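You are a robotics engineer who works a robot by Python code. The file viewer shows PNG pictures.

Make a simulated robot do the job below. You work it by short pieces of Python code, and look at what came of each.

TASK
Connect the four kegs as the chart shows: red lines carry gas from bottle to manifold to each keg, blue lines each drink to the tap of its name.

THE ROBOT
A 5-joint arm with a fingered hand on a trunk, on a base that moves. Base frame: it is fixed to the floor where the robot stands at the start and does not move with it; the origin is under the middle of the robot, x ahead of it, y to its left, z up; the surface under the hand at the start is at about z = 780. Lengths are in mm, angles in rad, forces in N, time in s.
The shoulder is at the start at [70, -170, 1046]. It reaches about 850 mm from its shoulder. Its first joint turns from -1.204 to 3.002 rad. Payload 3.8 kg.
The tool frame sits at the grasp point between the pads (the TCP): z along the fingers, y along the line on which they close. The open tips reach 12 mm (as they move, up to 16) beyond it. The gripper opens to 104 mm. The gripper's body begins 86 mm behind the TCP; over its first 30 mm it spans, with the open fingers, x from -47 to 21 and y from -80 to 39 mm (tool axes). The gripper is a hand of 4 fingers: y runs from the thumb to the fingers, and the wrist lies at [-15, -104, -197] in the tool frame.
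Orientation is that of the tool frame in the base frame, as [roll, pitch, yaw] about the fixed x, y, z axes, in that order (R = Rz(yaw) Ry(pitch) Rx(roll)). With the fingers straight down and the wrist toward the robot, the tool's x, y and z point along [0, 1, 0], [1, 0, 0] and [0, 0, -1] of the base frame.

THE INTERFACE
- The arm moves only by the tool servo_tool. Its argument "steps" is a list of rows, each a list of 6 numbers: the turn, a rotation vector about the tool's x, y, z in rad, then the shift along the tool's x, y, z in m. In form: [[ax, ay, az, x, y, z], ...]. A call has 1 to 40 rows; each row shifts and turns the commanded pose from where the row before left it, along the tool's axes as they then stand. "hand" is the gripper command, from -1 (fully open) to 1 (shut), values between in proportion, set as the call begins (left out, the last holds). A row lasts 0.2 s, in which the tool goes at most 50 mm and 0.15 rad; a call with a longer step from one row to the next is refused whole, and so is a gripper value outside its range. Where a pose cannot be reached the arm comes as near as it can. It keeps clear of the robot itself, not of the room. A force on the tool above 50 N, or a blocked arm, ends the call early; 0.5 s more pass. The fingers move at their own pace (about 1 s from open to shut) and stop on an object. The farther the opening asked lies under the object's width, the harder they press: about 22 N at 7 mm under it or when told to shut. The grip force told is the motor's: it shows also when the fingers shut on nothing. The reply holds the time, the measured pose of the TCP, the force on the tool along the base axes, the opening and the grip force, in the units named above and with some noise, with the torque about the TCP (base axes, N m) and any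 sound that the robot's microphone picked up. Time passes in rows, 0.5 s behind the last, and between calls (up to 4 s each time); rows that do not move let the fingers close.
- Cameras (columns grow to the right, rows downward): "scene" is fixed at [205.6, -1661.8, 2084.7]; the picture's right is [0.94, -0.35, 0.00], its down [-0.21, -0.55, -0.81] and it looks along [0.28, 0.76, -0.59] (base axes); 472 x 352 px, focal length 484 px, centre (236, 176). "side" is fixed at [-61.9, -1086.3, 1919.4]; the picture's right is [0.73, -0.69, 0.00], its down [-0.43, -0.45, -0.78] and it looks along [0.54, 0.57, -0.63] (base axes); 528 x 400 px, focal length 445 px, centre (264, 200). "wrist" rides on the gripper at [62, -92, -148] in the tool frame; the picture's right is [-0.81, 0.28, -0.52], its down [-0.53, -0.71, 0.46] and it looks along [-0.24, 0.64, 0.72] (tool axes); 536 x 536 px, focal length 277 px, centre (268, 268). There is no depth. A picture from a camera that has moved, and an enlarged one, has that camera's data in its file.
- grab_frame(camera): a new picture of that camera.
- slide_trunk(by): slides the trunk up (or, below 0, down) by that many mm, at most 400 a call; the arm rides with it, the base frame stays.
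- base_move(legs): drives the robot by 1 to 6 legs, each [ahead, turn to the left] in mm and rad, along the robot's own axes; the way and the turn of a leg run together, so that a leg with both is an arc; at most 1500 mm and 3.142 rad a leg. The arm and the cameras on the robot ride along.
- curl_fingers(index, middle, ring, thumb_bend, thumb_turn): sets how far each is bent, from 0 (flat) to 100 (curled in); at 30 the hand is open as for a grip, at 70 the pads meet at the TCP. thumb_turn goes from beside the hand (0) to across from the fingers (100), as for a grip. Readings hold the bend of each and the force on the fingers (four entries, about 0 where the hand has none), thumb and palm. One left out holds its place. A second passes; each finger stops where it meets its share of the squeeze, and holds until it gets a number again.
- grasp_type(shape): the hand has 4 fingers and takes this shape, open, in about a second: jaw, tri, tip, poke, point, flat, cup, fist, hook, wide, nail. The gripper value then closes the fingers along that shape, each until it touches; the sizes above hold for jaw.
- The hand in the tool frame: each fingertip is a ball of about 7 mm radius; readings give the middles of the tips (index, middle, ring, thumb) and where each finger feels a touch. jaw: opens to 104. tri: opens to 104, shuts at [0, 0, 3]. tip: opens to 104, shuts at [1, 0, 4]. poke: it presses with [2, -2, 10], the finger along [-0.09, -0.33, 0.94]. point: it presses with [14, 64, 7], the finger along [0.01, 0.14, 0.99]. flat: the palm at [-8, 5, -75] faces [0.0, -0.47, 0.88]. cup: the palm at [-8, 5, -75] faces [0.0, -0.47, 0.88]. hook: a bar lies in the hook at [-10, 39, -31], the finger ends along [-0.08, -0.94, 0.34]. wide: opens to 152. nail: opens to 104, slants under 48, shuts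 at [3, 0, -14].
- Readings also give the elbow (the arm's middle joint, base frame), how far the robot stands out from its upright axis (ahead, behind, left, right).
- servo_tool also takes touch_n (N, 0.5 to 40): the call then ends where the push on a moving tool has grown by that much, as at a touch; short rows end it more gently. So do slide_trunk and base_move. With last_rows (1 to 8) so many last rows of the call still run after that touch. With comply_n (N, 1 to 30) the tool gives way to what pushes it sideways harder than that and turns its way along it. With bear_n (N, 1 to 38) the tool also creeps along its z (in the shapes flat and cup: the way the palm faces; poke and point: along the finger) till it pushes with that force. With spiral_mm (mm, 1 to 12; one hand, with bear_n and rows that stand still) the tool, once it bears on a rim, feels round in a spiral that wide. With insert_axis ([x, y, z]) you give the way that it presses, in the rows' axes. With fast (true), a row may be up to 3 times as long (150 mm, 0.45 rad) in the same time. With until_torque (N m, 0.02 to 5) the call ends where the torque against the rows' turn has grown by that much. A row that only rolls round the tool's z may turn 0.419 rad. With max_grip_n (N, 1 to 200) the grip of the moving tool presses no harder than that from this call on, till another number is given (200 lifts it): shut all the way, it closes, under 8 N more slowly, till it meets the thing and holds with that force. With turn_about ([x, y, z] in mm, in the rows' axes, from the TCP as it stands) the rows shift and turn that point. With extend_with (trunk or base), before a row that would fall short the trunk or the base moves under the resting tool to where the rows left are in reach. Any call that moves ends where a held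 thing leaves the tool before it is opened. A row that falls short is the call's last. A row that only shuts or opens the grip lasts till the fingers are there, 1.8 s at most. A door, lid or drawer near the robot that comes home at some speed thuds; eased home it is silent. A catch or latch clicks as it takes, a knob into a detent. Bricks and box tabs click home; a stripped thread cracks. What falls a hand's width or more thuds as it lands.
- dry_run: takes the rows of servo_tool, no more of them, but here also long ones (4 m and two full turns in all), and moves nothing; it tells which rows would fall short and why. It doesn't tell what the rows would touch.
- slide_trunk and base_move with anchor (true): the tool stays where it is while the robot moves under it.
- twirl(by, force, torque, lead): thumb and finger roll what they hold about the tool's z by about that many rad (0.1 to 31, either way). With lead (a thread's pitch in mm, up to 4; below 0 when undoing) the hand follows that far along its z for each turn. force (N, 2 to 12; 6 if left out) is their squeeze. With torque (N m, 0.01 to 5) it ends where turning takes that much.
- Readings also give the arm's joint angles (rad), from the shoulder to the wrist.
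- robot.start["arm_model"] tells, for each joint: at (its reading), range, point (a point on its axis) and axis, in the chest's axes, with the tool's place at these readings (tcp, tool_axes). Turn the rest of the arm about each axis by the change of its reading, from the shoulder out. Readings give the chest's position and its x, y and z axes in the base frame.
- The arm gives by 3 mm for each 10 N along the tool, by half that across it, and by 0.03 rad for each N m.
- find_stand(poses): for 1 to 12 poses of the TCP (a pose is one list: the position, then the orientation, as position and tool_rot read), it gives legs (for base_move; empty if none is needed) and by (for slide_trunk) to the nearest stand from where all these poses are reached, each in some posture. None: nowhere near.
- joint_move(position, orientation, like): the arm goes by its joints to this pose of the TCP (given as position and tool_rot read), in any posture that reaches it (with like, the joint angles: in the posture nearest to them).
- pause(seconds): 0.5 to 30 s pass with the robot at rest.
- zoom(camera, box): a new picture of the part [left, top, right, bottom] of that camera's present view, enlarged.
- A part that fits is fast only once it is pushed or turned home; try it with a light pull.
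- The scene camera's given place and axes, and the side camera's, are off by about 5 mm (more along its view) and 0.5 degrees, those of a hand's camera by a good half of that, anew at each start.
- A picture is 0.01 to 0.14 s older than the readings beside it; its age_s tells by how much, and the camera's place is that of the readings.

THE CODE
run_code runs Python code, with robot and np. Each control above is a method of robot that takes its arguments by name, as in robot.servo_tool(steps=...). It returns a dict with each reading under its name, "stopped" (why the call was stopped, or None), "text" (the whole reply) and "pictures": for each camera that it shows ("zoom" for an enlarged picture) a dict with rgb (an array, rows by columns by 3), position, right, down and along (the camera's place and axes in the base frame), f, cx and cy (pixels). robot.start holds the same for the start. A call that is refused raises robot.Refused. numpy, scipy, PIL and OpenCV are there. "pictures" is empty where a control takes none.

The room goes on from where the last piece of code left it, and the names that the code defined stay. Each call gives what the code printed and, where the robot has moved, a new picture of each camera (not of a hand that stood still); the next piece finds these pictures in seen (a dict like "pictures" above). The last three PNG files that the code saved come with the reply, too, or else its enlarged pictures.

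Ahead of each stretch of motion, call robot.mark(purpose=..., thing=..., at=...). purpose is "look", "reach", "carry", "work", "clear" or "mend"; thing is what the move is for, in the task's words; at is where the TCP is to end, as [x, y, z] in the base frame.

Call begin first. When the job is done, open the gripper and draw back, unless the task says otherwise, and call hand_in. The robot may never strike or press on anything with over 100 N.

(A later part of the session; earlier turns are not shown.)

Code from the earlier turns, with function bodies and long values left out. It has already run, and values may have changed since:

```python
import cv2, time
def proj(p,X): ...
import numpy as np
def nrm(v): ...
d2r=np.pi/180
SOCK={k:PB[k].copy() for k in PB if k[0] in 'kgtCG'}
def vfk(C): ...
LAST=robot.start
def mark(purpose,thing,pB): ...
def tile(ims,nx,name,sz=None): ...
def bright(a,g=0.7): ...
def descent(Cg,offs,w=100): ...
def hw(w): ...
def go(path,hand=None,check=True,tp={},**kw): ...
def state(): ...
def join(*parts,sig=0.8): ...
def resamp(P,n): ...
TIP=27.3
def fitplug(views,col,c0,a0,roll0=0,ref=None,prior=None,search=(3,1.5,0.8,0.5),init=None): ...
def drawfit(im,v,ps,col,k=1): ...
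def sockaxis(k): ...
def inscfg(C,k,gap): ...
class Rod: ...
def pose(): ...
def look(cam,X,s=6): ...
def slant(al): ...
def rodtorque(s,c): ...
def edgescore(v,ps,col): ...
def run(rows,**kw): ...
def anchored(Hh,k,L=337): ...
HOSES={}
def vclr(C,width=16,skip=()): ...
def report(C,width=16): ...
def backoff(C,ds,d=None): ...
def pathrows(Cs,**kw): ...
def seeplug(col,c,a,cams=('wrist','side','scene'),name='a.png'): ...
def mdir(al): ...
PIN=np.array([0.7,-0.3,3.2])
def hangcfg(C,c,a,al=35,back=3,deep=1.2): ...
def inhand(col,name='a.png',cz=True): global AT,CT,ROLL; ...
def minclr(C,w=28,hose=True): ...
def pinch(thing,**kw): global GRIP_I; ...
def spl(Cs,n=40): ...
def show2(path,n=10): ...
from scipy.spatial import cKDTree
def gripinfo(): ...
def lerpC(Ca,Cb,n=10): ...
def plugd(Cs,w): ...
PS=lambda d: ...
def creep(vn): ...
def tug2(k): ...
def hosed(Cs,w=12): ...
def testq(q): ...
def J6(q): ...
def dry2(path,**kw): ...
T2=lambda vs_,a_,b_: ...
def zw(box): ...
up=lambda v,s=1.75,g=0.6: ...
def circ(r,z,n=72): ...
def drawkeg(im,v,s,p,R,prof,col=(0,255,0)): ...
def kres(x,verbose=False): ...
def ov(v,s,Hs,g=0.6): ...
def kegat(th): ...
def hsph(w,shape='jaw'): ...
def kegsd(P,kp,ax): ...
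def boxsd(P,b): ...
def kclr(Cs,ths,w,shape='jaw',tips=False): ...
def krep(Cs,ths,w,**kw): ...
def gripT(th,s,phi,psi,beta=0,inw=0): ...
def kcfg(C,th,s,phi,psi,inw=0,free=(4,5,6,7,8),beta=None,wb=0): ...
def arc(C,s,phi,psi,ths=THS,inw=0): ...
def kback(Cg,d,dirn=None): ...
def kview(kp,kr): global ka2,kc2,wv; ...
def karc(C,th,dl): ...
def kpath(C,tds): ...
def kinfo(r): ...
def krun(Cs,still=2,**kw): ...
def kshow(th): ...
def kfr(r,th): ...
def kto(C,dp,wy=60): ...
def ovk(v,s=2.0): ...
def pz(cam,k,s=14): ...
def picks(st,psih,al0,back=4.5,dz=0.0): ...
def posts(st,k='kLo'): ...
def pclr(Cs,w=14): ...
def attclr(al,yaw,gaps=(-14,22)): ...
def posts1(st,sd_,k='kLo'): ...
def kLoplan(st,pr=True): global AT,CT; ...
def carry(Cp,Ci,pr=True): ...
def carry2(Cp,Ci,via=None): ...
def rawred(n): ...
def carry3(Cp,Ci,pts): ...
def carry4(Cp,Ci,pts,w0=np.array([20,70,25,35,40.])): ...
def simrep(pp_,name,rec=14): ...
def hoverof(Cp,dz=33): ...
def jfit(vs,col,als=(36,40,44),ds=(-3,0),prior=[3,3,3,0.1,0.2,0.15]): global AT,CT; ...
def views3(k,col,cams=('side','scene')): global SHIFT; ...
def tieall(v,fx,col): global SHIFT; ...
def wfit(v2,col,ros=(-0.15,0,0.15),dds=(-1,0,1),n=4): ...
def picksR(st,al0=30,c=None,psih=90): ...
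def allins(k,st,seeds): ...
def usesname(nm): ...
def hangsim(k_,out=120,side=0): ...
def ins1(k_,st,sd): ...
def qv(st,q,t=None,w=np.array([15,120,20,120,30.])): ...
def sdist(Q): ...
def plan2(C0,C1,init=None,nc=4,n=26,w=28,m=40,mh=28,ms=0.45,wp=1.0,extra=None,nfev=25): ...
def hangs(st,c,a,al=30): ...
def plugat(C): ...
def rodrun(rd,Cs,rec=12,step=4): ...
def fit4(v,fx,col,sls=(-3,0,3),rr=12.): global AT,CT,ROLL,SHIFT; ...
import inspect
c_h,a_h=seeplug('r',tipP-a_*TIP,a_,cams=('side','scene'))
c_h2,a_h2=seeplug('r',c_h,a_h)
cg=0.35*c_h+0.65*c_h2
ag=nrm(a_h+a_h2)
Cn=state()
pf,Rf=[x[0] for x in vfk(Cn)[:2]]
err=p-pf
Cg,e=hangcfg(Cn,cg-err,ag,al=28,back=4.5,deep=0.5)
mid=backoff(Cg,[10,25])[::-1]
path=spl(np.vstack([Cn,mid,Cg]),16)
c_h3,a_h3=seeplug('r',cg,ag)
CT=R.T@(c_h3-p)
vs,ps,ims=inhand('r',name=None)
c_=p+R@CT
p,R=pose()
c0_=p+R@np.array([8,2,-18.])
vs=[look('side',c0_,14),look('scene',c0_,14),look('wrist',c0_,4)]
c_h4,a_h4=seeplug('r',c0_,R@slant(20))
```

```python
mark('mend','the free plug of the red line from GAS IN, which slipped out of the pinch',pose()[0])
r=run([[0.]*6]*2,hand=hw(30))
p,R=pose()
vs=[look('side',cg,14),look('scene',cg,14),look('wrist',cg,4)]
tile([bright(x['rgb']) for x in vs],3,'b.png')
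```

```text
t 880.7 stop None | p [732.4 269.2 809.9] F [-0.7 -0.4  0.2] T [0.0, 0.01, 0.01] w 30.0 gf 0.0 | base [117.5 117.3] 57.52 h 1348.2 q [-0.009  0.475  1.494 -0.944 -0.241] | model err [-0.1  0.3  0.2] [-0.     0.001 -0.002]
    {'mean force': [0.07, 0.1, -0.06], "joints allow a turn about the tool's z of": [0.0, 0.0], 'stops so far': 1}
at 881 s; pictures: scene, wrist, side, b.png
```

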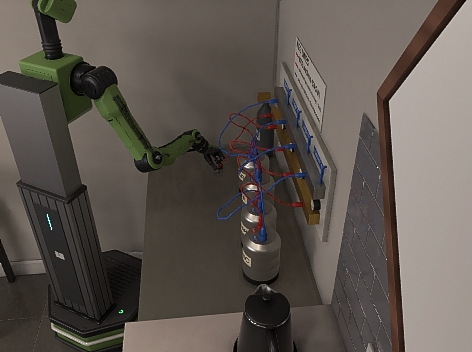

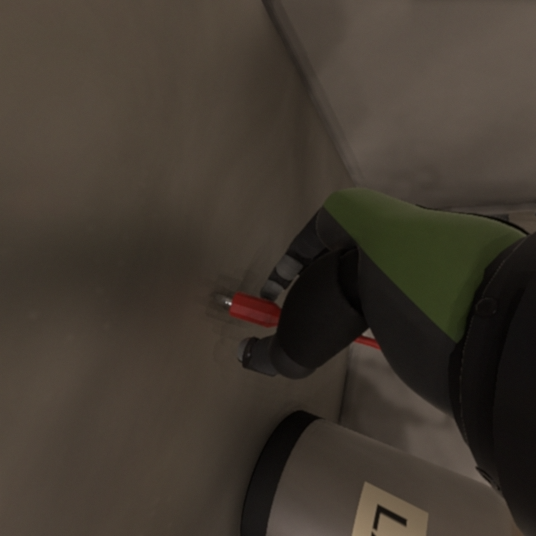

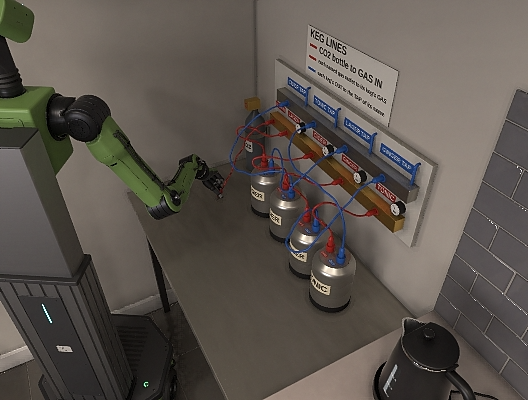

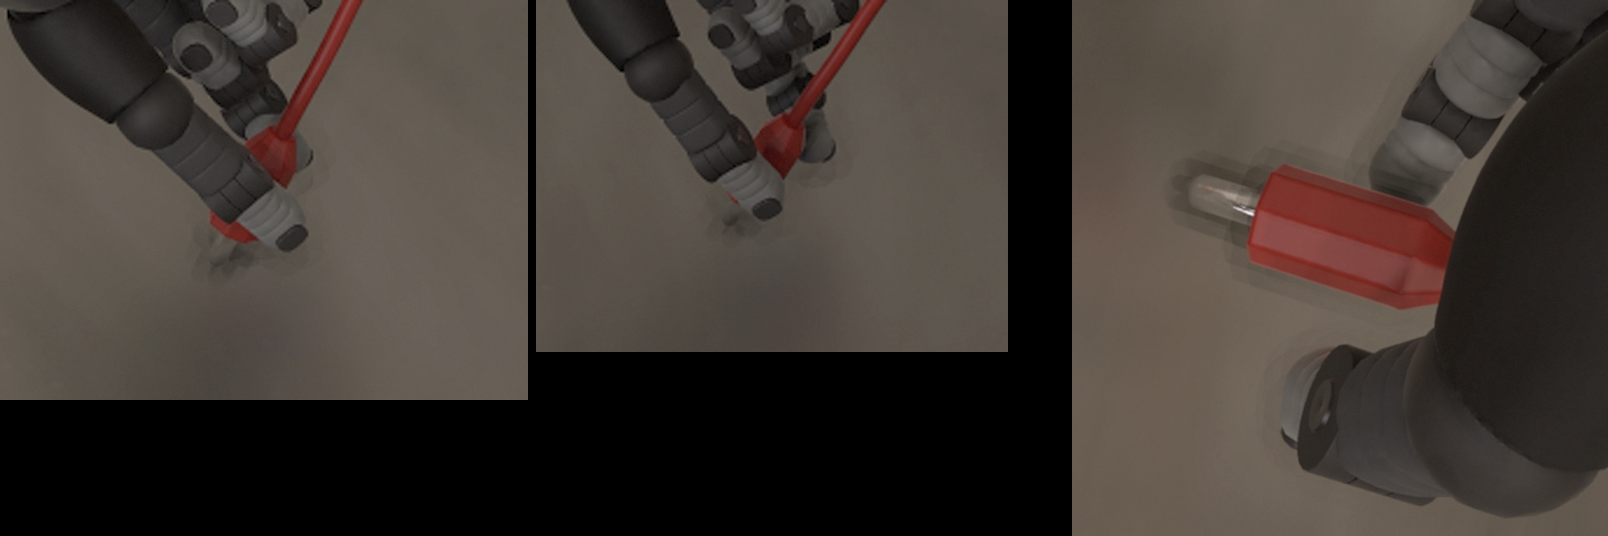

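```python
c_h5,a_h5=seeplug('r',p+R@np.array([7,1,0.]),R@slant(27),name=None)
vs=[look('wrist',c_h5,6),look('side',c_h5,16),look('scene',c_h5,16)]
res=[]
for ro in np.arange(-22.5,22.6,7.5)*d2r:
    q=fitplug(vs,'r',c_h5,a_h5,ro,ref=R[:,1],search=(1.2,0.8,0.4),prior=[2,2,2,0.1,0.1,0.1])[0]
    s_=[edgescore(v_,q,'r') for v_ in vs]; res.append((np.nansum(s_),q))
    print('%.0f -> %.0f'%(ro/d2r,q[4]/d2r),np.round(s_,2),(R.T@(q[0]-p)).round(1),(R.T@q[1]).round(3),(q[0]+TIP*q[1]).round(1))
q=max(res,key=lambda o:o[0])[1]
ims=[]
for v_ in vs:
    im=bright(v_['rgb']); drawfit(im,v_,q,'r'); ims.append(im)
tile(ims,3,'a.png')
print(LAST['fingertips'])
```

```text
plug at [727.6 273.4 804.1] axis [-0.475  0.071 -0.877] heading 171.5 dip 61.3 mask fit [728.4 273.3 806. ]
-22 -> -21 [0.77 0.83 0.66] [8.3 2.7 0.9] [0.878 0.039 0.478] [714.5 275.4 780. ]
-15 -> -9 [0.96 0.87 0.71] [8.2 3.  1.2] [0.877 0.038 0.479] [714.9 275.5 779.7]
-7 -> -5 [0.95 0.86 0.75] [8.2 3.1 1.4] [0.877 0.035 0.48 ] [715.  275.5 779.6]
0 -> -4 [0.95 0.87 0.75] [8.2 3.1 1.3] [0.876 0.037 0.481] [715.  275.5 779.7]
7 -> 4 [0.76 0.81 0.68] [8.3 3.1 1.2] [0.88  0.025 0.475] [714.6 275.4 779.8]
15 -> 15 [0.66 0.83 0.58] [8.3 3.1 1.1] [0.88  0.022 0.474] [714.5 275.4 779.9]
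22 -> 24 [0.77 0.83 0.66] [8.3 2.7 0.9] [0.878 0.039 0.478] [714.5 275.4 780. ]
[[0.5, 22.1, 3.3], [-9.0, -3.6, -48.5], [-24.9, -7.4, -55.8], [0.2, -23.4, 3.1]]
at 881 s; pictures: a.png
```

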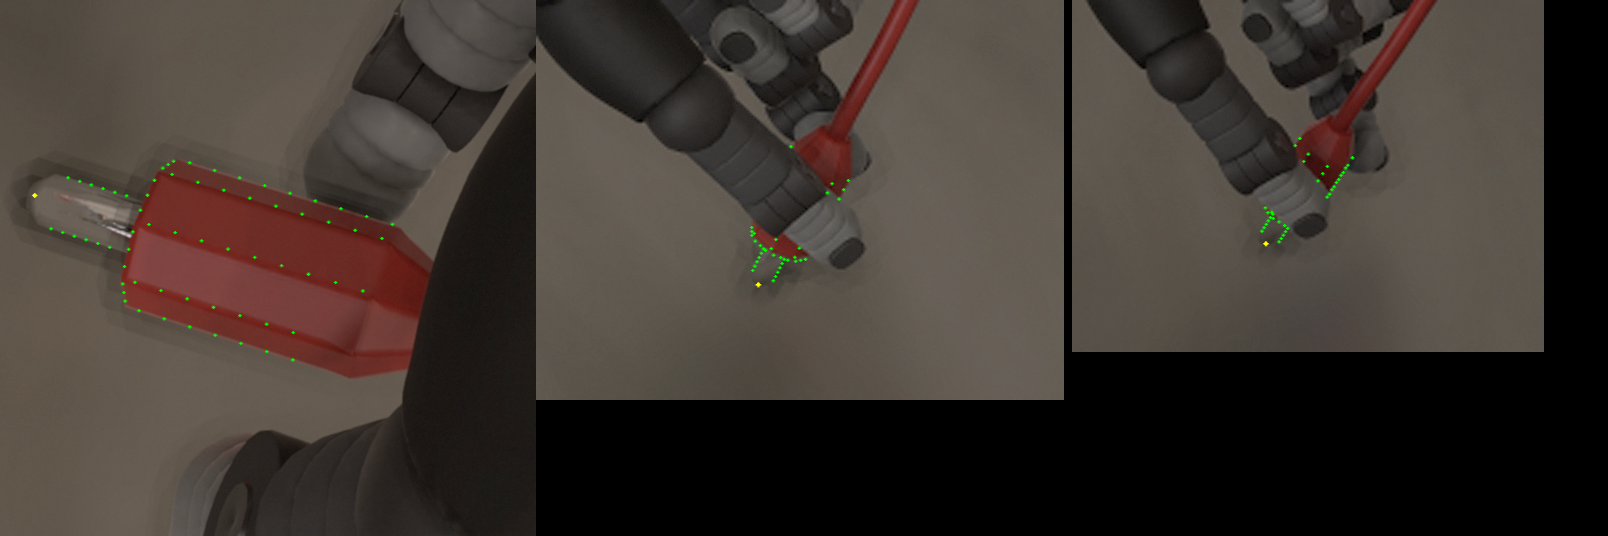

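```python
cg,ag=q[0],q[1]
Cn=state(); p,R=pose(); pf,Rf=[x[0] for x in vfk(Cn)[:2]]; err=p-pf
Cg,e=hangcfg(Cn,cg-err,ag,al=28.5,back=4.5,deep=-0.6)
path=lerpC(Cn,Cg,6)
print(e,err.round(1),(Cg-Cn)[4:].round(3),report(path,24))
assert e<0.05 and np.abs(Cg-Cn)[4:].max()<0.2 and vclr(path,24)['fing'].min()>10
mark('mend','the free plug of the red line from GAS IN: pinch it anew',vfk(Cg)[0][0])
r=go(path,hand=hw(22),tp=dict(v=6))
p,R=pose(); print((R.T@(cg-p)).round(1),(R.T@ag).round(3),LAST['fingertips'])
vs=[look('wrist',cg,6),look('side',cg,16),look('scene',cg,16)]
q2=fitplug(vs,'r',cg,ag,q[4],ref=R[:,1],search=(1.2,0.8,0.4),prior=[2,2,2,0.1,0.1,0.1])[0]
c_=R.T@(q2[0]-p); print(c_.round(1),(R.T@q2[1]).round(3),q2[4]/d2r,'deep %.1f back %.1f'%((PIN-c_)@mdir(28.5),(c_-PIN)@slant(28.5)))
ims=[]
for v_ in vs:
    im=bright(v_['rgb']); drawfit(im,v_,q2,'r'); ims.append(im)
tile(ims,3,'a.png')
```

```text
7.783637615234219e-05 [0. 0. 0.] [-0.035  0.004  0.026  0.069  0.018] fing 15@0 hand 76@0 arm 167@5 body 209@0 self 168@0 cam 90@0 hose 5@0 jlim 0.88
t 881.8 stop None | p [728.8 274.2 809.6] F [-0.2  0.3 -0.5] T [0.02, -0.01, 0.02] w 21.4 gf 5.6 | base [117.4 117.2] 57.52 h 1348.2 q [-0.04   0.478  1.517 -0.876 -0.227] | model err [-0.6 -0.6 -1.3] [-0.002  0.001  0.   ]
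    {'touch': [[1.0, 7.4, 2.7], None, None, [0.8, -8.9, 1.1]], "joints allow a turn about the tool's z of": [0.0, 0.0], 'stops so far': 1}
   rows 3 miss [ 0.3 -0.3 -1.3] [-0.25 -0.    0.07] dq [-0.15   0.004 -0.001 -0.003 -0.001 -0.004]
[ 4.5 -0.7  5.2] [0.88  0.003 0.476] [[1.6, 11.9, 1.7], [-9.0, -4.1, -50.6], [-24.9, -6.7, -59.5], [0.3, -13.6, 2.9]]
[ 4.7 -1.   4.3] [ 0.874 -0.007  0.486] -10.166914857607944 deep 1.0 back 4.0
at 882 s; pictures: scene, wrist, side, a.png
```

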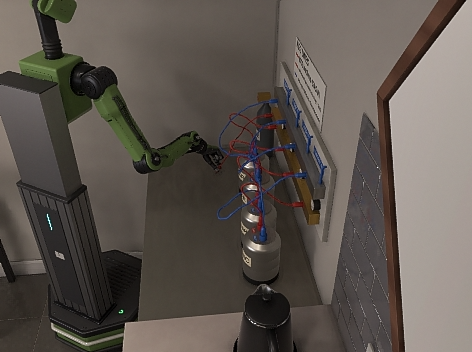

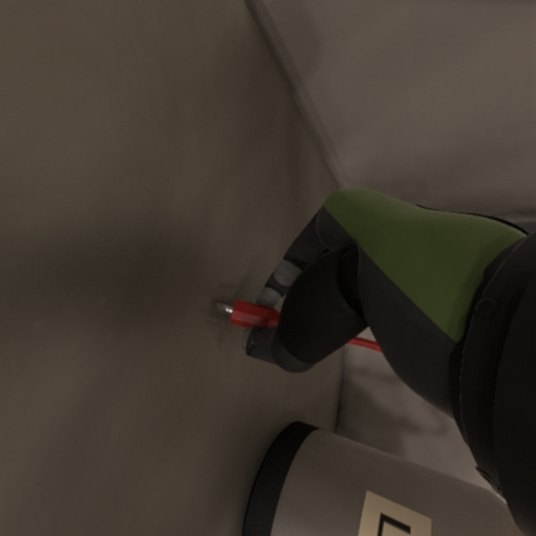

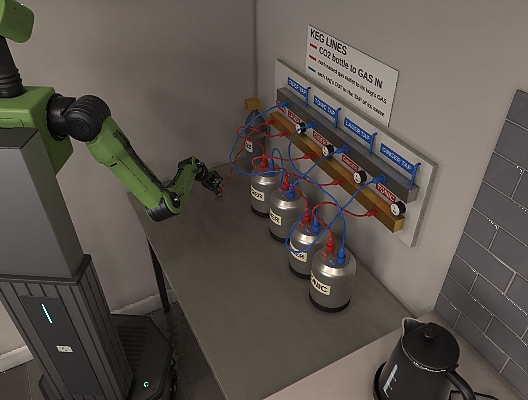

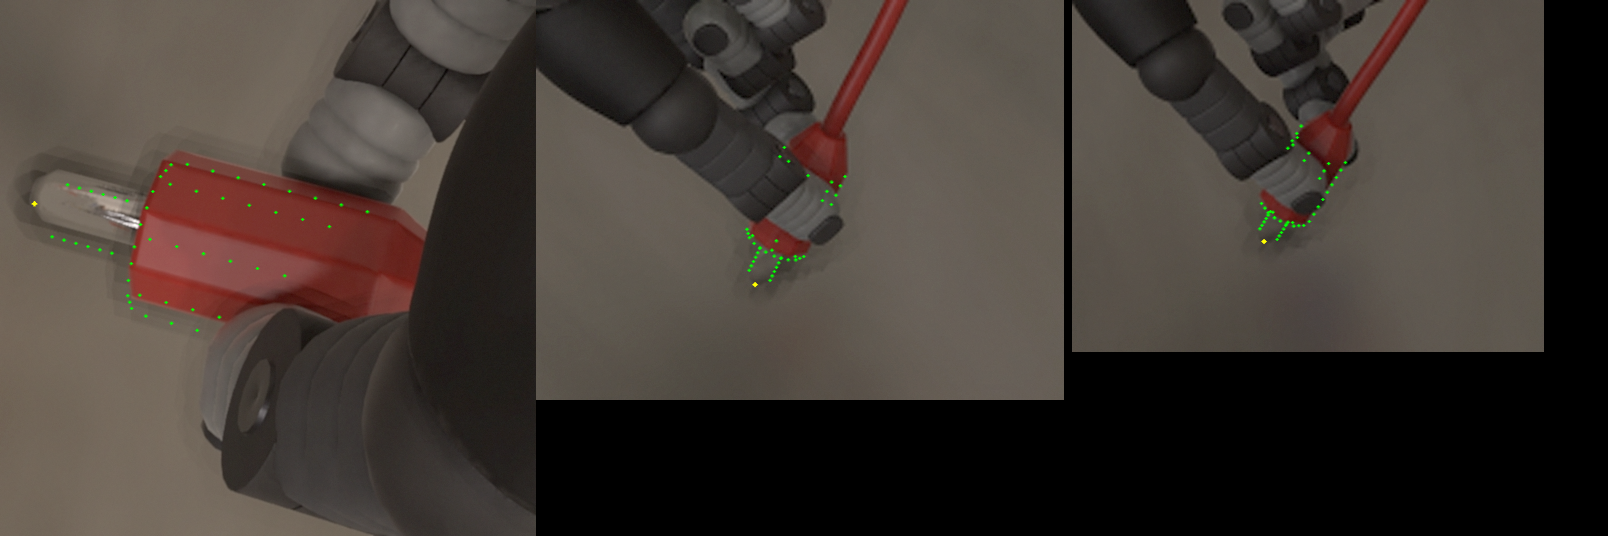

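```python
print(LAST['text'])
res=[]
for ro in (-15*d2r,-5*d2r,5*d2r):
  for dc in ([0,1.2,0],[0,0,-1.5],[0,0.6,-0.8]):
    qq=fitplug(vs,'r',q2[0]+R@np.array(dc),q2[1],ro,ref=R[:,1],search=(1.2,0.8,0.4),prior=[2,2,2,0.1,0.1,0.15])[0]
    s_=[edgescore(v_,qq,'r') for v_ in vs]; res.append((np.nansum(s_),qq,s_))
res.sort(key=lambda o:-o[0])
for s_,qq,ss in res[:5]:
    c_=R.T@(qq[0]-p); print(np.round(ss,2),c_.round(1),(R.T@qq[1]).round(3),'roll %.0f'%(qq[4]/d2r),'deep %.1f back %.1f'%((PIN-c_)@mdir(28.5),(c_-PIN)@slant(28.5)))
q2=res[0][1]; ims=[]
for v_ in vs:
    im=bright(v_['rgb']); drawfit(im,v_,q2,'r'); ims.append(im)
tile(ims,3,'a.png')
```

```text
time_s: 881.8
position: [774.4, 81.5, 809.6]
tool_rot: [-2.973, 0.594, 2.569]
ft_force: [-0.1, 0.3, -0.5]
ft_torque: [0.02, -0.01, 0.02]
grip_width: 21.4
gripper_force: 5.6
shape: tip
bend: [68.0, 95.0, 97.0, 62.0, 100.0]
finger forces: [4.7, 0.0, 0.0, 0.0, 4.8, 0.0]
fingertips: [[1.6, 11.9, 1.7], [-9.0, -4.1, -50.6], [-24.9, -6.7, -59.5], [0.3, -13.6, 2.9]]
touch: [[1.0, 7.4, 2.7], -, -, [0.8, -8.9, 1.1]]
joint angles: [-0.04, 0.478, 0.0, 1.517, 0.0, -0.876, -0.227]
elbow: [431.1, -95.9, 1044.8]
joints allow a turn about the tool's z of: [0.0, 0.0]
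trunk travel left (down, up): [-801.0, 139.0]
robot x, y, heading: [143.6, 86.9, 0.751]
stands out: [509.0, 272.0, 309.0, 448.0]
chest position: [143.2, 83.8, 1348.2]
chest axes: [[0.7323, 0.6809, 0.0001], [-0.6809, 0.7323, 0.0002], [0.0001, -0.0002, 1.0]]
stops so far: 1
[0.97 0.81 0.83] [5.  0.8 4.6] [ 0.877 -0.019  0.48 ] roll 0 deep 0.9 back 4.5
[0.92 0.83 0.8 ] [5.  0.8 4.6] [ 0.876 -0.016  0.483] roll -1 deep 0.8 back 4.5
[0.94 0.82 0.79] [5.  0.7 4.5] [ 0.875 -0.014  0.484] roll -3 deep 0.9 back 4.4
[0.97 0.75 0.82] [5.1 0.6 4.2] [ 0.872 -0.012  0.489] roll 1 deep 1.2 back 4.3
[0.95 0.8  0.78] [5.  0.7 4.4] [ 0.875 -0.013  0.484] roll -3 deep 1.0 back 4.4
at 882 s; pictures: a.png
```

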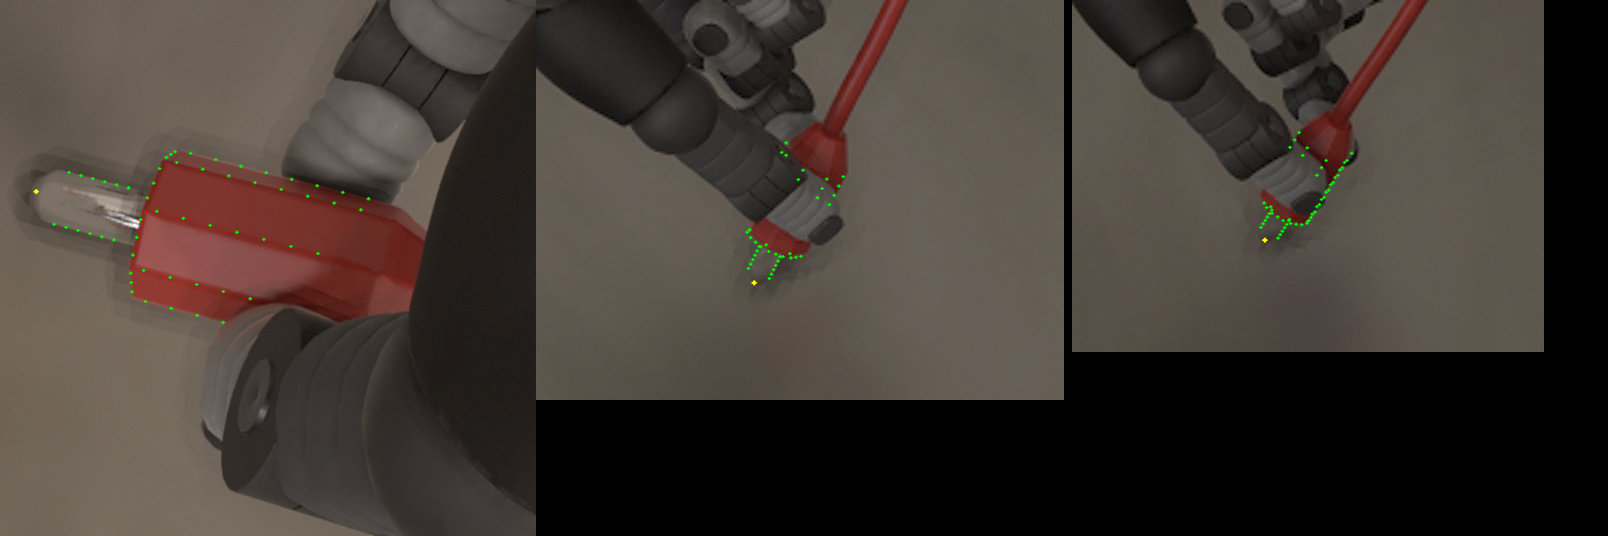

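```python
CT=R.T@(q2[0]-p); AT=R.T@q2[1]; ROLL=q2[4]
r=run([[0.]*6],hand=1.0,max_grip_n=10)
print(r['fingertips'],r['finger forces'])
if r['touch'][0] is not None and r['touch'][3] is not None and r['touch'][0][2]>-2:
    r=pinch('',max_grip_n=200); print(r['fingertips'],r['finger forces'])
p,R=pose(); c_=p+R@CT
vs=[look('wrist',c_,6),look('side',c_,16),look('scene',c_,16)]
tile([bright(x['rgb']) for x in vs],3,'a.png')
```

```text
t 882.5 stop None | p [728.7 274.3 809.6] F [ 1.  -0.2  0.6] T [0.02, -0.03, 0.04] w 18.0 gf 10.1 | base [117.4 117.2] 57.52 h 1348.2 q [-0.04   0.476  1.517 -0.876 -0.227] | model err [ 0.2 -0.9 -0.8] [-0.002  0.002 -0.001]
    {'mean force': [0.26, 0.32, 0.72], 'touch': [[1.1, 7.0, 2.8], None, None, [0.1, -8.4, 2.2]], "joints allow a turn about the tool's z of": [0.0, 0.0], 'stops so far': 1}
[[1.9, 11.1, 3.4], [-8.5, -3.2, -56.8], [-24.6, -6.5, -63.5], [0.3, -13.6, 2.9]] [6.8, 0.0, 0.1, 0.0, 6.7, 0.0]
t 883.2 stop None | p [728.6 274.4 809.6] F [0.1 0.7 0.4] T [0.01, -0.01, 0.02] w 14.1 gf 21.7 | base [117.4 117.3] 57.52 h 1348.2 q [-0.04   0.476  1.517 -0.876 -0.227] | model err [ 0.2 -0.9 -0.8] [-0.002  0.002 -0.001]
    {'mean force': [0.11, 0.16, 0.33], 'touch': [[0.8, 6.8, 3.5], None, None, [0.2, -8.5, 1.7]], "joints allow a turn about the tool's z of": [0.0, 0.0], 'stops so far': 1}
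[[1.1, 11.3, 3.3], [-8.8, -2.6, -58.8], [-25.2, -3.9, -64.8], [-0.3, -13.6, 2.3]] [18.9, 0.0, 0.0, 0.1, 18.6, 0.0]
at 883 s; pictures: scene, wrist, side, a.png
```

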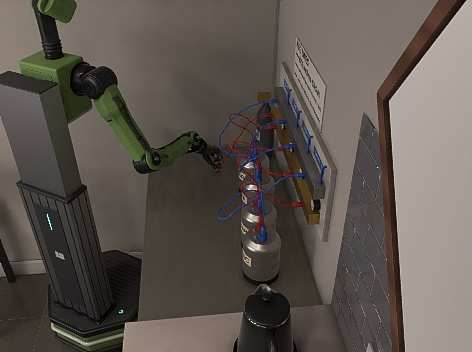

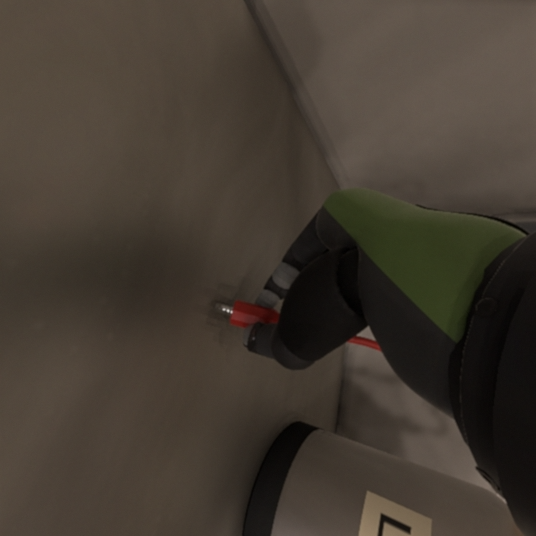

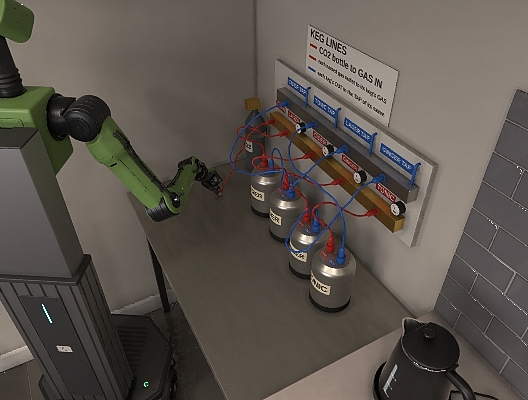

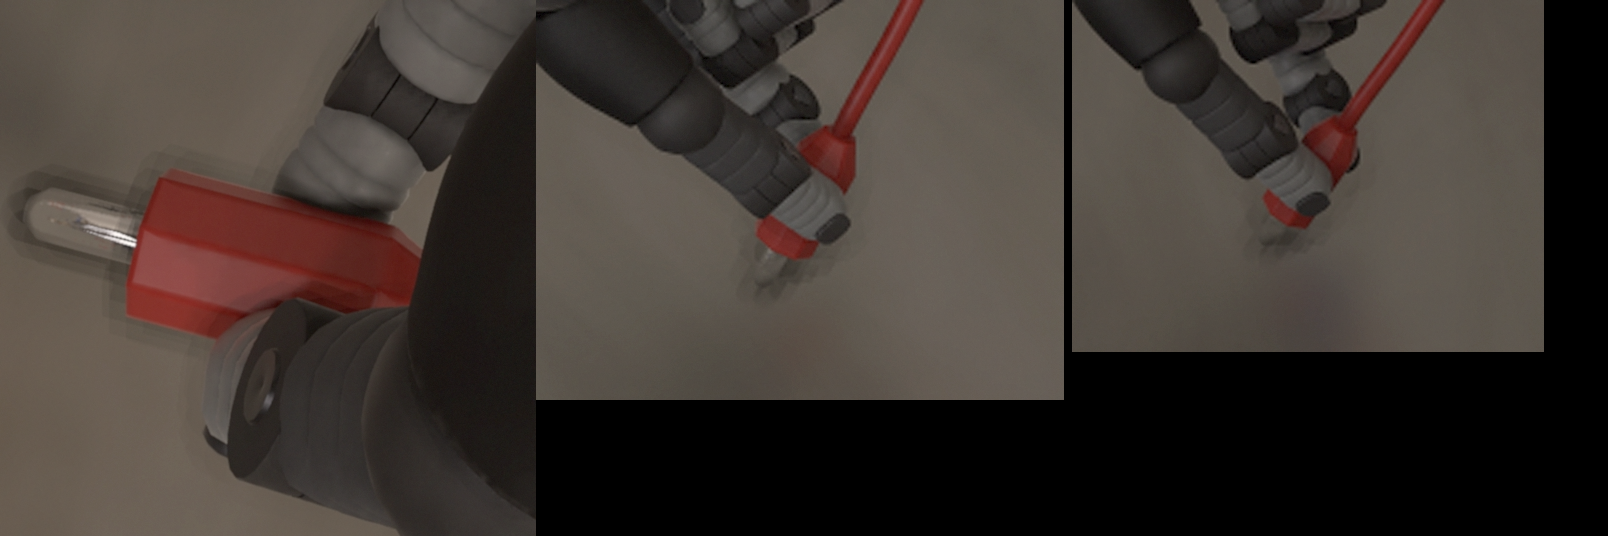

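```python
res=[]
for ro in (-10*d2r,0,10*d2r):
  for dc in ([0,0,0],[0,-1,0],[0,0,-1.]):
    qq=fitplug(vs,'r',p+R@(CT+np.array(dc)),R@AT,ro,ref=R[:,1],search=(1.2,0.8,0.4),prior=[2,2,2,0.1,0.1,0.15])[0]
    s_=[edgescore(v_,qq,'r') for v_ in vs]; res.append((np.nansum(s_),qq,s_))
res.sort(key=lambda o:-o[0])
for s_,qq,ss in res[:4]:
    c_=R.T@(qq[0]-p); print(np.round(ss,2),c_.round(1),(R.T@qq[1]).round(3),'roll %.0f'%(qq[4]/d2r))
q2=res[0][1]; CT=R.T@(q2[0]-p); AT=R.T@q2[1]; ROLL=q2[4]
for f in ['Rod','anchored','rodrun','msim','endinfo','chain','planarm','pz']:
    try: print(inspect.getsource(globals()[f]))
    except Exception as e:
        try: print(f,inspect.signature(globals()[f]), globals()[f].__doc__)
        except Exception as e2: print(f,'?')
```

```text
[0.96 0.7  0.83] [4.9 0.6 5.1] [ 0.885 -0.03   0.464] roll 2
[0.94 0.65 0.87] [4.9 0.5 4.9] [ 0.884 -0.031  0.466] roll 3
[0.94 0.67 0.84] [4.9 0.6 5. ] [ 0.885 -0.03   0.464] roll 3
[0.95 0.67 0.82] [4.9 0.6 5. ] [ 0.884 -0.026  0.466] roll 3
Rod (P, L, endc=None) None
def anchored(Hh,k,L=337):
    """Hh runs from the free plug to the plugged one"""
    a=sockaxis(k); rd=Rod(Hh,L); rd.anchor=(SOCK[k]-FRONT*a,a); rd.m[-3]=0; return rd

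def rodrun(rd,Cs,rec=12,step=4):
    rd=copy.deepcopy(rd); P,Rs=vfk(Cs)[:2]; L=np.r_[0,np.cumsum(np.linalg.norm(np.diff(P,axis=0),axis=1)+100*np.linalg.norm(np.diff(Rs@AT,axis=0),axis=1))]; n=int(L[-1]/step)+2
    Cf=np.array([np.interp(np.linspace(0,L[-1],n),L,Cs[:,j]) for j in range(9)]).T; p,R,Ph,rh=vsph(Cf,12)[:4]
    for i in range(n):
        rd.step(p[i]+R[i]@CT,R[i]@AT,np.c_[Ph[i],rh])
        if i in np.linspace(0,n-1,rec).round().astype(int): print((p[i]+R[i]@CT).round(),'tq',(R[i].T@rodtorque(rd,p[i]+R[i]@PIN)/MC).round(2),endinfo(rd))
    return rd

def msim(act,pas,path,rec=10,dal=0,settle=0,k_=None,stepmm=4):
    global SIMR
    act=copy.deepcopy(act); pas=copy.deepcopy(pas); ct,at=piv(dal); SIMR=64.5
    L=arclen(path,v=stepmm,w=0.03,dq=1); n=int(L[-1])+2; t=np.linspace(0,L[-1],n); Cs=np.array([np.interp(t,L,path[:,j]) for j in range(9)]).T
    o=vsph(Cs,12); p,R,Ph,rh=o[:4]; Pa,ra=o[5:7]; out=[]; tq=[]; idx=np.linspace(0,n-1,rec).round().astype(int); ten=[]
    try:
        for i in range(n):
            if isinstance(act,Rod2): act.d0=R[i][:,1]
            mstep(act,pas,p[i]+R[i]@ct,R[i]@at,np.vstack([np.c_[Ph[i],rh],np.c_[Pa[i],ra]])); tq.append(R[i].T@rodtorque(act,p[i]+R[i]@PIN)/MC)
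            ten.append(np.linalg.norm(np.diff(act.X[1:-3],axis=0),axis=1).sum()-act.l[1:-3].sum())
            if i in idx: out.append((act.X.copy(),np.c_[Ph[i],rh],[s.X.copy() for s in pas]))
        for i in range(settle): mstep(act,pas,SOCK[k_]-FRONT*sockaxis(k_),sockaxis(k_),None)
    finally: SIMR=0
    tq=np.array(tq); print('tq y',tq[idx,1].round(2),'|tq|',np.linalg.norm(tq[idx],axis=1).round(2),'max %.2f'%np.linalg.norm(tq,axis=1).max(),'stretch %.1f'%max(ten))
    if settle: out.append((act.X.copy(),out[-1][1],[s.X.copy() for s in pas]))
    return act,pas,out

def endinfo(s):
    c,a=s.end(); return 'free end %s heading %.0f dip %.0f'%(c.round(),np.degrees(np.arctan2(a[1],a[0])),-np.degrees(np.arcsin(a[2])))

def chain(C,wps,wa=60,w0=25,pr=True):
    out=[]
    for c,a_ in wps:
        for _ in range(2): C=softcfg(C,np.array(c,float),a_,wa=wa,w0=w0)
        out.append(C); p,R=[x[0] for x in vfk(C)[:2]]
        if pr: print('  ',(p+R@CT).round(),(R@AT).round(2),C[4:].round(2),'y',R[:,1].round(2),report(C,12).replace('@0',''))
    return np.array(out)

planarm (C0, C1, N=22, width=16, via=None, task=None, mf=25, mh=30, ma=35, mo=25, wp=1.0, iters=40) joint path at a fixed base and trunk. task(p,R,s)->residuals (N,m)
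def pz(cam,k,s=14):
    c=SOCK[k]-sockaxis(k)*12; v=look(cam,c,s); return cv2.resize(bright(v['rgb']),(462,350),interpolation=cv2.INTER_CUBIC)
at 883 s; pictures: none, as the robot has not moved
```

```python
k='CO2'; a=sockaxis(k); print(a,SOCK[k],CT,AT)
R1h=HOSES.pop('R1')
Cn=state()
Ce,e=inscfg(np.r_[Cn[:4],0.95,0.48,1.05,-1.76,2.5],k,11); Ce2,e2=inscfg(Ce,k,32)
print(e,e2,Ce[4:].round(2),Ce2[4:].round(2),report(np.array([Ce,Ce2]),12))
p,R=pose()
up1=descent(Cn,[np.array([2,2,18.])])
pm,cost=plan2(up1[-1],Ce2,w=12,n=40)
path=join(Cn,pm,Ce,sig=0.5)
print(cost,report(path,12),hosed(path,12))
show2(path,14)
Hh=np.vstack([p+R@(CT-22*AT),resamp(R1h,24)[::-1][2:]])
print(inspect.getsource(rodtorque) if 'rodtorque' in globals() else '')
```

```text
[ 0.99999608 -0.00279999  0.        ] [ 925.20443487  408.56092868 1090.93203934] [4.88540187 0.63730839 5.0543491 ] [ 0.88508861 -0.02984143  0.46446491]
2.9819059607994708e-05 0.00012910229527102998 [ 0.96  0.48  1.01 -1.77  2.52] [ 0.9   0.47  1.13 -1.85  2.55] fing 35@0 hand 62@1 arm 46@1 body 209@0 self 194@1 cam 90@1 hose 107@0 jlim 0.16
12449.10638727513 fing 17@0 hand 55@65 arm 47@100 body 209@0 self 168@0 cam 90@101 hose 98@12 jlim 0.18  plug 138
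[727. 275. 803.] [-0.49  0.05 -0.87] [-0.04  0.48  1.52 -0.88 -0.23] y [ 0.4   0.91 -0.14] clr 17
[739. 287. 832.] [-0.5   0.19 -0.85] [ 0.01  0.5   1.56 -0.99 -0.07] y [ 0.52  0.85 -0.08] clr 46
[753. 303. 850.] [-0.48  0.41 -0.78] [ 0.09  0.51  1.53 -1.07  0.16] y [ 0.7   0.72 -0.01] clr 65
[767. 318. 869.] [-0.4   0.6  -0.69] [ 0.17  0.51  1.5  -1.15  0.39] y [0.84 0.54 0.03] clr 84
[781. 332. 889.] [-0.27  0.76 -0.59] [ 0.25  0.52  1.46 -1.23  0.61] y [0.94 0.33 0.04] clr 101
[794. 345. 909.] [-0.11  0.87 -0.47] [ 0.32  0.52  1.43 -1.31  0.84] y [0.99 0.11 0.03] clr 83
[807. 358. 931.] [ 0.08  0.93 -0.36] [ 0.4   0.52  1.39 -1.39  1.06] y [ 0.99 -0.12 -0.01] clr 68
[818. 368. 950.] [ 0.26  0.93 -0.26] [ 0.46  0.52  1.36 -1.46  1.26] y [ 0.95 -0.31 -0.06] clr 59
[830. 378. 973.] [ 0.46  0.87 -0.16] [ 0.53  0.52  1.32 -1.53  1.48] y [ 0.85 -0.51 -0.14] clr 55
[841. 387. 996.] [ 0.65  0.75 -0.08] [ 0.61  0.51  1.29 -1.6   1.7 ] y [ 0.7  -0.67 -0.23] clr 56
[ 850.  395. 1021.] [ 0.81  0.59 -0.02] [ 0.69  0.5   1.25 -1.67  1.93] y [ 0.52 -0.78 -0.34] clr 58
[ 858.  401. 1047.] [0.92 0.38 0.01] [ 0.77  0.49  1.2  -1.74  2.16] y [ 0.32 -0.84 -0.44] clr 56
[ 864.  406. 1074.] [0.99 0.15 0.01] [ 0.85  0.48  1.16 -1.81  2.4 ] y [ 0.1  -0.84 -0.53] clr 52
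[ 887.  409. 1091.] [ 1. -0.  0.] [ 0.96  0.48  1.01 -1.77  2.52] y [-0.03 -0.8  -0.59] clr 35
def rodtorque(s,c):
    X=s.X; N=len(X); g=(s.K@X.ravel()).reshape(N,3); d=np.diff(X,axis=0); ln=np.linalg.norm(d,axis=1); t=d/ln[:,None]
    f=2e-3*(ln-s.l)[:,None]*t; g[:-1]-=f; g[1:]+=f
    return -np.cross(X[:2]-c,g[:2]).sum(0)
at 883 s; pictures: none, as the robot has not moved
```

```python
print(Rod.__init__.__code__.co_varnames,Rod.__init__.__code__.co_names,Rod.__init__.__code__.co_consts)
rd=anchored(Hh,'GASIN'); print(Hh[[0,-1]].round(),rd.X[:4].round(),rd.X[-4:].round(),rd.l.round(1))
```

```text
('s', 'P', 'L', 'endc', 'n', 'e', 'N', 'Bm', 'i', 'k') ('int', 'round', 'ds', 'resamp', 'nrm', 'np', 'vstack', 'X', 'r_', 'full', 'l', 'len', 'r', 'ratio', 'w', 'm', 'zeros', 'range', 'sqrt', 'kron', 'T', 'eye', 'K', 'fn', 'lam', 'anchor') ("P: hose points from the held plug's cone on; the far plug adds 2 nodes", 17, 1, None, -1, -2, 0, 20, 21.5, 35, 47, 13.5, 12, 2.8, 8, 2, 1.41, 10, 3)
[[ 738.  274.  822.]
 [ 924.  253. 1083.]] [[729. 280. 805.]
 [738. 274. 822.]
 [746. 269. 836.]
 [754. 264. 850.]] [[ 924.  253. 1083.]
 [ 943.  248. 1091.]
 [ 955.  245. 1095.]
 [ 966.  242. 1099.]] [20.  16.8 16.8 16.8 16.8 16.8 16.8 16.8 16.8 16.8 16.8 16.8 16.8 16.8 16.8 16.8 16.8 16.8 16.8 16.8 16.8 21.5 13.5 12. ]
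at 883 s; pictures: none, as the robot has not moved
```

```python
Hh=np.vstack([p+R@(CT-22*AT),p+R@(CT-36*AT),resamp(R1h,24)[::-1][3:-1],SOCK['GASIN']-[52,0,0],SOCK['GASIN']-[36,0,0]])
rd=anchored(Hh,'GASIN')
rd2=rodrun(rd,path,rec=12)
print(rd2.X.round()[::2])
for n_,h_ in HOSES.items():
    d=cKDTree(resamp(h_,80)).query(rd2.X)[0].min()
    if d<80: print(n_,round(d))
rows,Ct=pathrows(path); print(len(rows),minclr(path,12).min(),sdist(path[:,4:]).min())
```

```text
[727. 275. 803.] tq [-0.01 -0.02  0.02] free end [ 951.  253. 1084.] heading -0 dip -0
[742. 291. 836.] tq [-0.07 -0.11  0.12] free end [ 951.  253. 1084.] heading -0 dip -0
[758. 308. 856.] tq [-0.11 -0.02  0.21] free end [ 951.  253. 1084.] heading -0 dip -0
[775. 326. 880.] tq [-0.12  0.07  0.23] free end [ 951.  253. 1084.] heading -0 dip -0
[791. 342. 904.] tq [-0.1   0.14  0.21] free end [ 951.  253. 1084.] heading -0 dip -0
[806. 357. 930.] tq [-0.09  0.18  0.19] free end [ 951.  253. 1084.] heading -0 dip -0
[820. 370. 954.] tq [-0.07  0.19  0.15] free end [ 951.  253. 1084.] heading -0 dip -0
[834. 382. 982.] tq [-0.05  0.19  0.11] free end [ 951.  253. 1084.] heading -0 dip -0
[ 846.  392. 1010.] tq [-0.02  0.17  0.06] free end [ 951.  253. 1084.] heading -0 dip -0
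[ 856.  400. 1039.] tq [ 0.01  0.12 -0.01] free end [ 951.  253. 1084.] heading -0 dip -0
[ 863.  405. 1068.] tq [ 0.06  0.07 -0.1 ] free end [ 951.  253. 1084.] heading -0 dip -0
[ 887.  409. 1091.] tq [ 0.07  0.05 -0.13] free end [ 951.  253. 1084.] heading -0 dip -0
[[ 885.  409. 1091.]
 [ 849.  408. 1090.]
 [ 817.  400. 1086.]
 [ 790.  381. 1078.]
 [ 775.  353. 1070.]
 [ 775.  320. 1065.]
 [ 790.  290. 1064.]
 [ 815.  269. 1067.]
 [ 847.  258. 1073.]
 [ 879.  254. 1079.]
 [ 913.  253. 1083.]
 [ 951.  253. 1084.]
 [ 977.  253. 1084.]]
27 16.7692225572888 1.1865618690641633
at 883 s; pictures: scene, wrist, side
```

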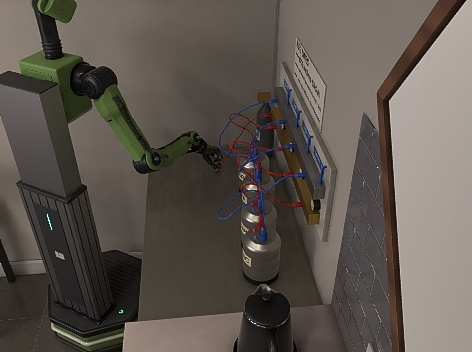

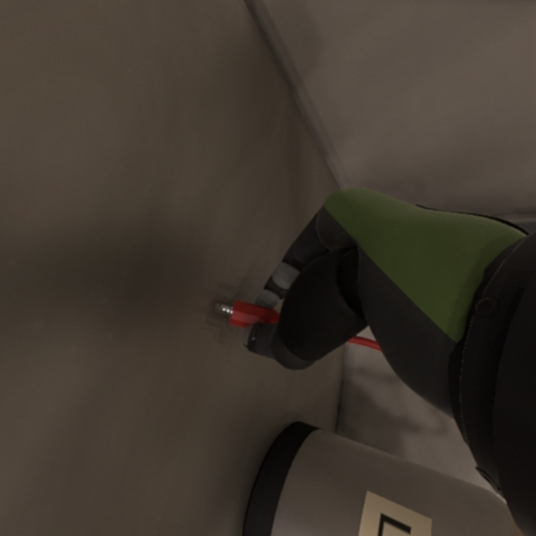

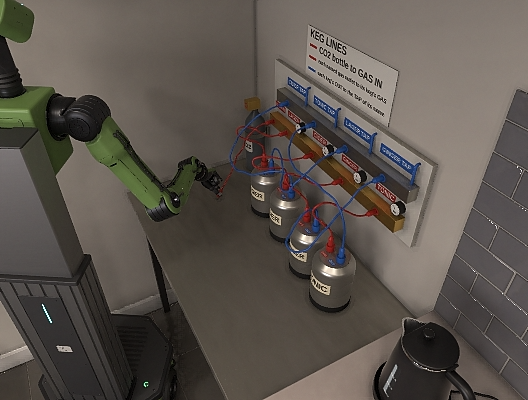

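```python
ims=[]
for cm in ('side','scene'):
    v_=look(cm,SOCK[k]+[0,0,-30],7); im=bright(v_['rgb']).copy()
    t=np.linspace(0,2*np.pi,24); ring=SOCK[k]+12*np.c_[0*t,np.cos(t),np.sin(t)]
    for u_ in proj(v_,ring): cv2.circle(im,(int(u_[0]),int(u_[1])),1,(0,255,0),-1)
    P,Rs=vfk(path)[:2]; tp_=P+Rs@(CT+TIP*AT)
    for u_ in proj(v_,tp_[::2]): cv2.circle(im,(int(u_[0]),int(u_[1])),1,(255,255,0),-1)
    ims.append(cv2.resize(im,None,fx=1.6,fy=1.6))
tile(ims,2,'a.png')
print(np.hypot(tp_[:,0]-958,tp_[:,1]-410)[-40::4].round(),tp_[-40::4,2].round())
```

```text
[114. 105.  98.  91.  84.  79.  74.  70.  67.  59.] [ 971.  984.  997. 1010. 1024. 1037. 1050. 1064. 1077. 1088.]
at 883 s; pictures: a.png
```

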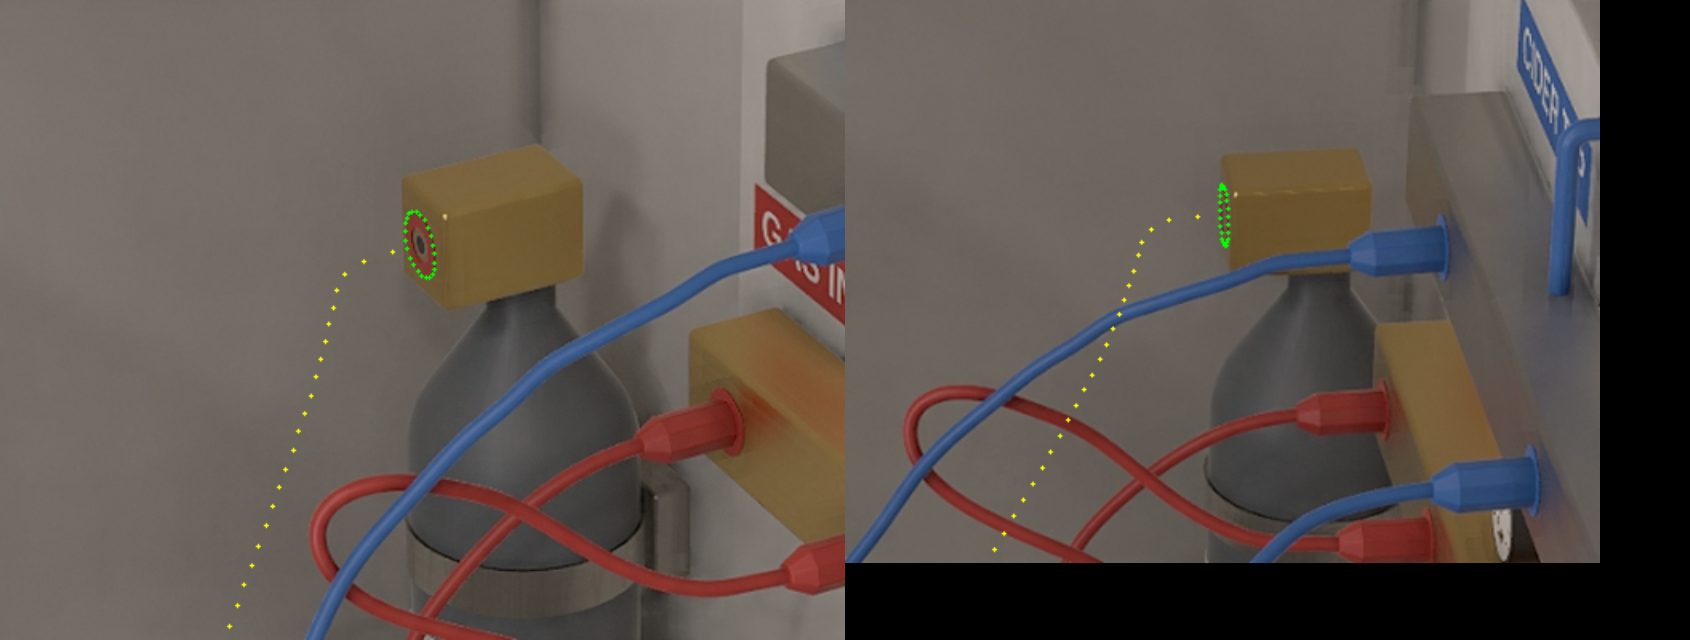

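```python
assert minclr(path,12).min()>15 and np.abs(path[0]-state())[4:].max()<0.02
mark('carry','the red line\'s plug to the CO2 bottle outlet',vfk(path[-1])[0][0])
r=go(path,tp=dict(v=34,w=0.12,dq=0.14,ease=(2,3)))
v,fx=views3(k,'r')
tile([bright(x['rgb']) for x in [v]+fx],3,'a.png')
```

```text
t 889.5 stop None | p [ 880.5  408.4 1092.7] F [-0.2  0.  -0.4] T [-0.01, 0.0, 0.04] w 13.7 gf 21.6 | base [117.5 117.2] 57.52 h 1348.2 q [ 0.96   0.482  1.002 -1.766  2.524] | model err [-0.3 -0.5 -0.7] [-0.001 -0.     0.001]
    {'touch': [[1.0, 7.8, 2.7], None, None, [0.0, -8.8, 2.8]], "joints allow a turn about the tool's z of": [0.0, 0.0], 'stops so far': 1}
   rows 30 miss [ 0.2  0.4 -0.5] [-0.01  0.12 -0.  ] dq [ 0.437  0.004 -0.001 -0.007  0.002  0.   ]
at 890 s; pictures: scene, wrist, side, a.png
```

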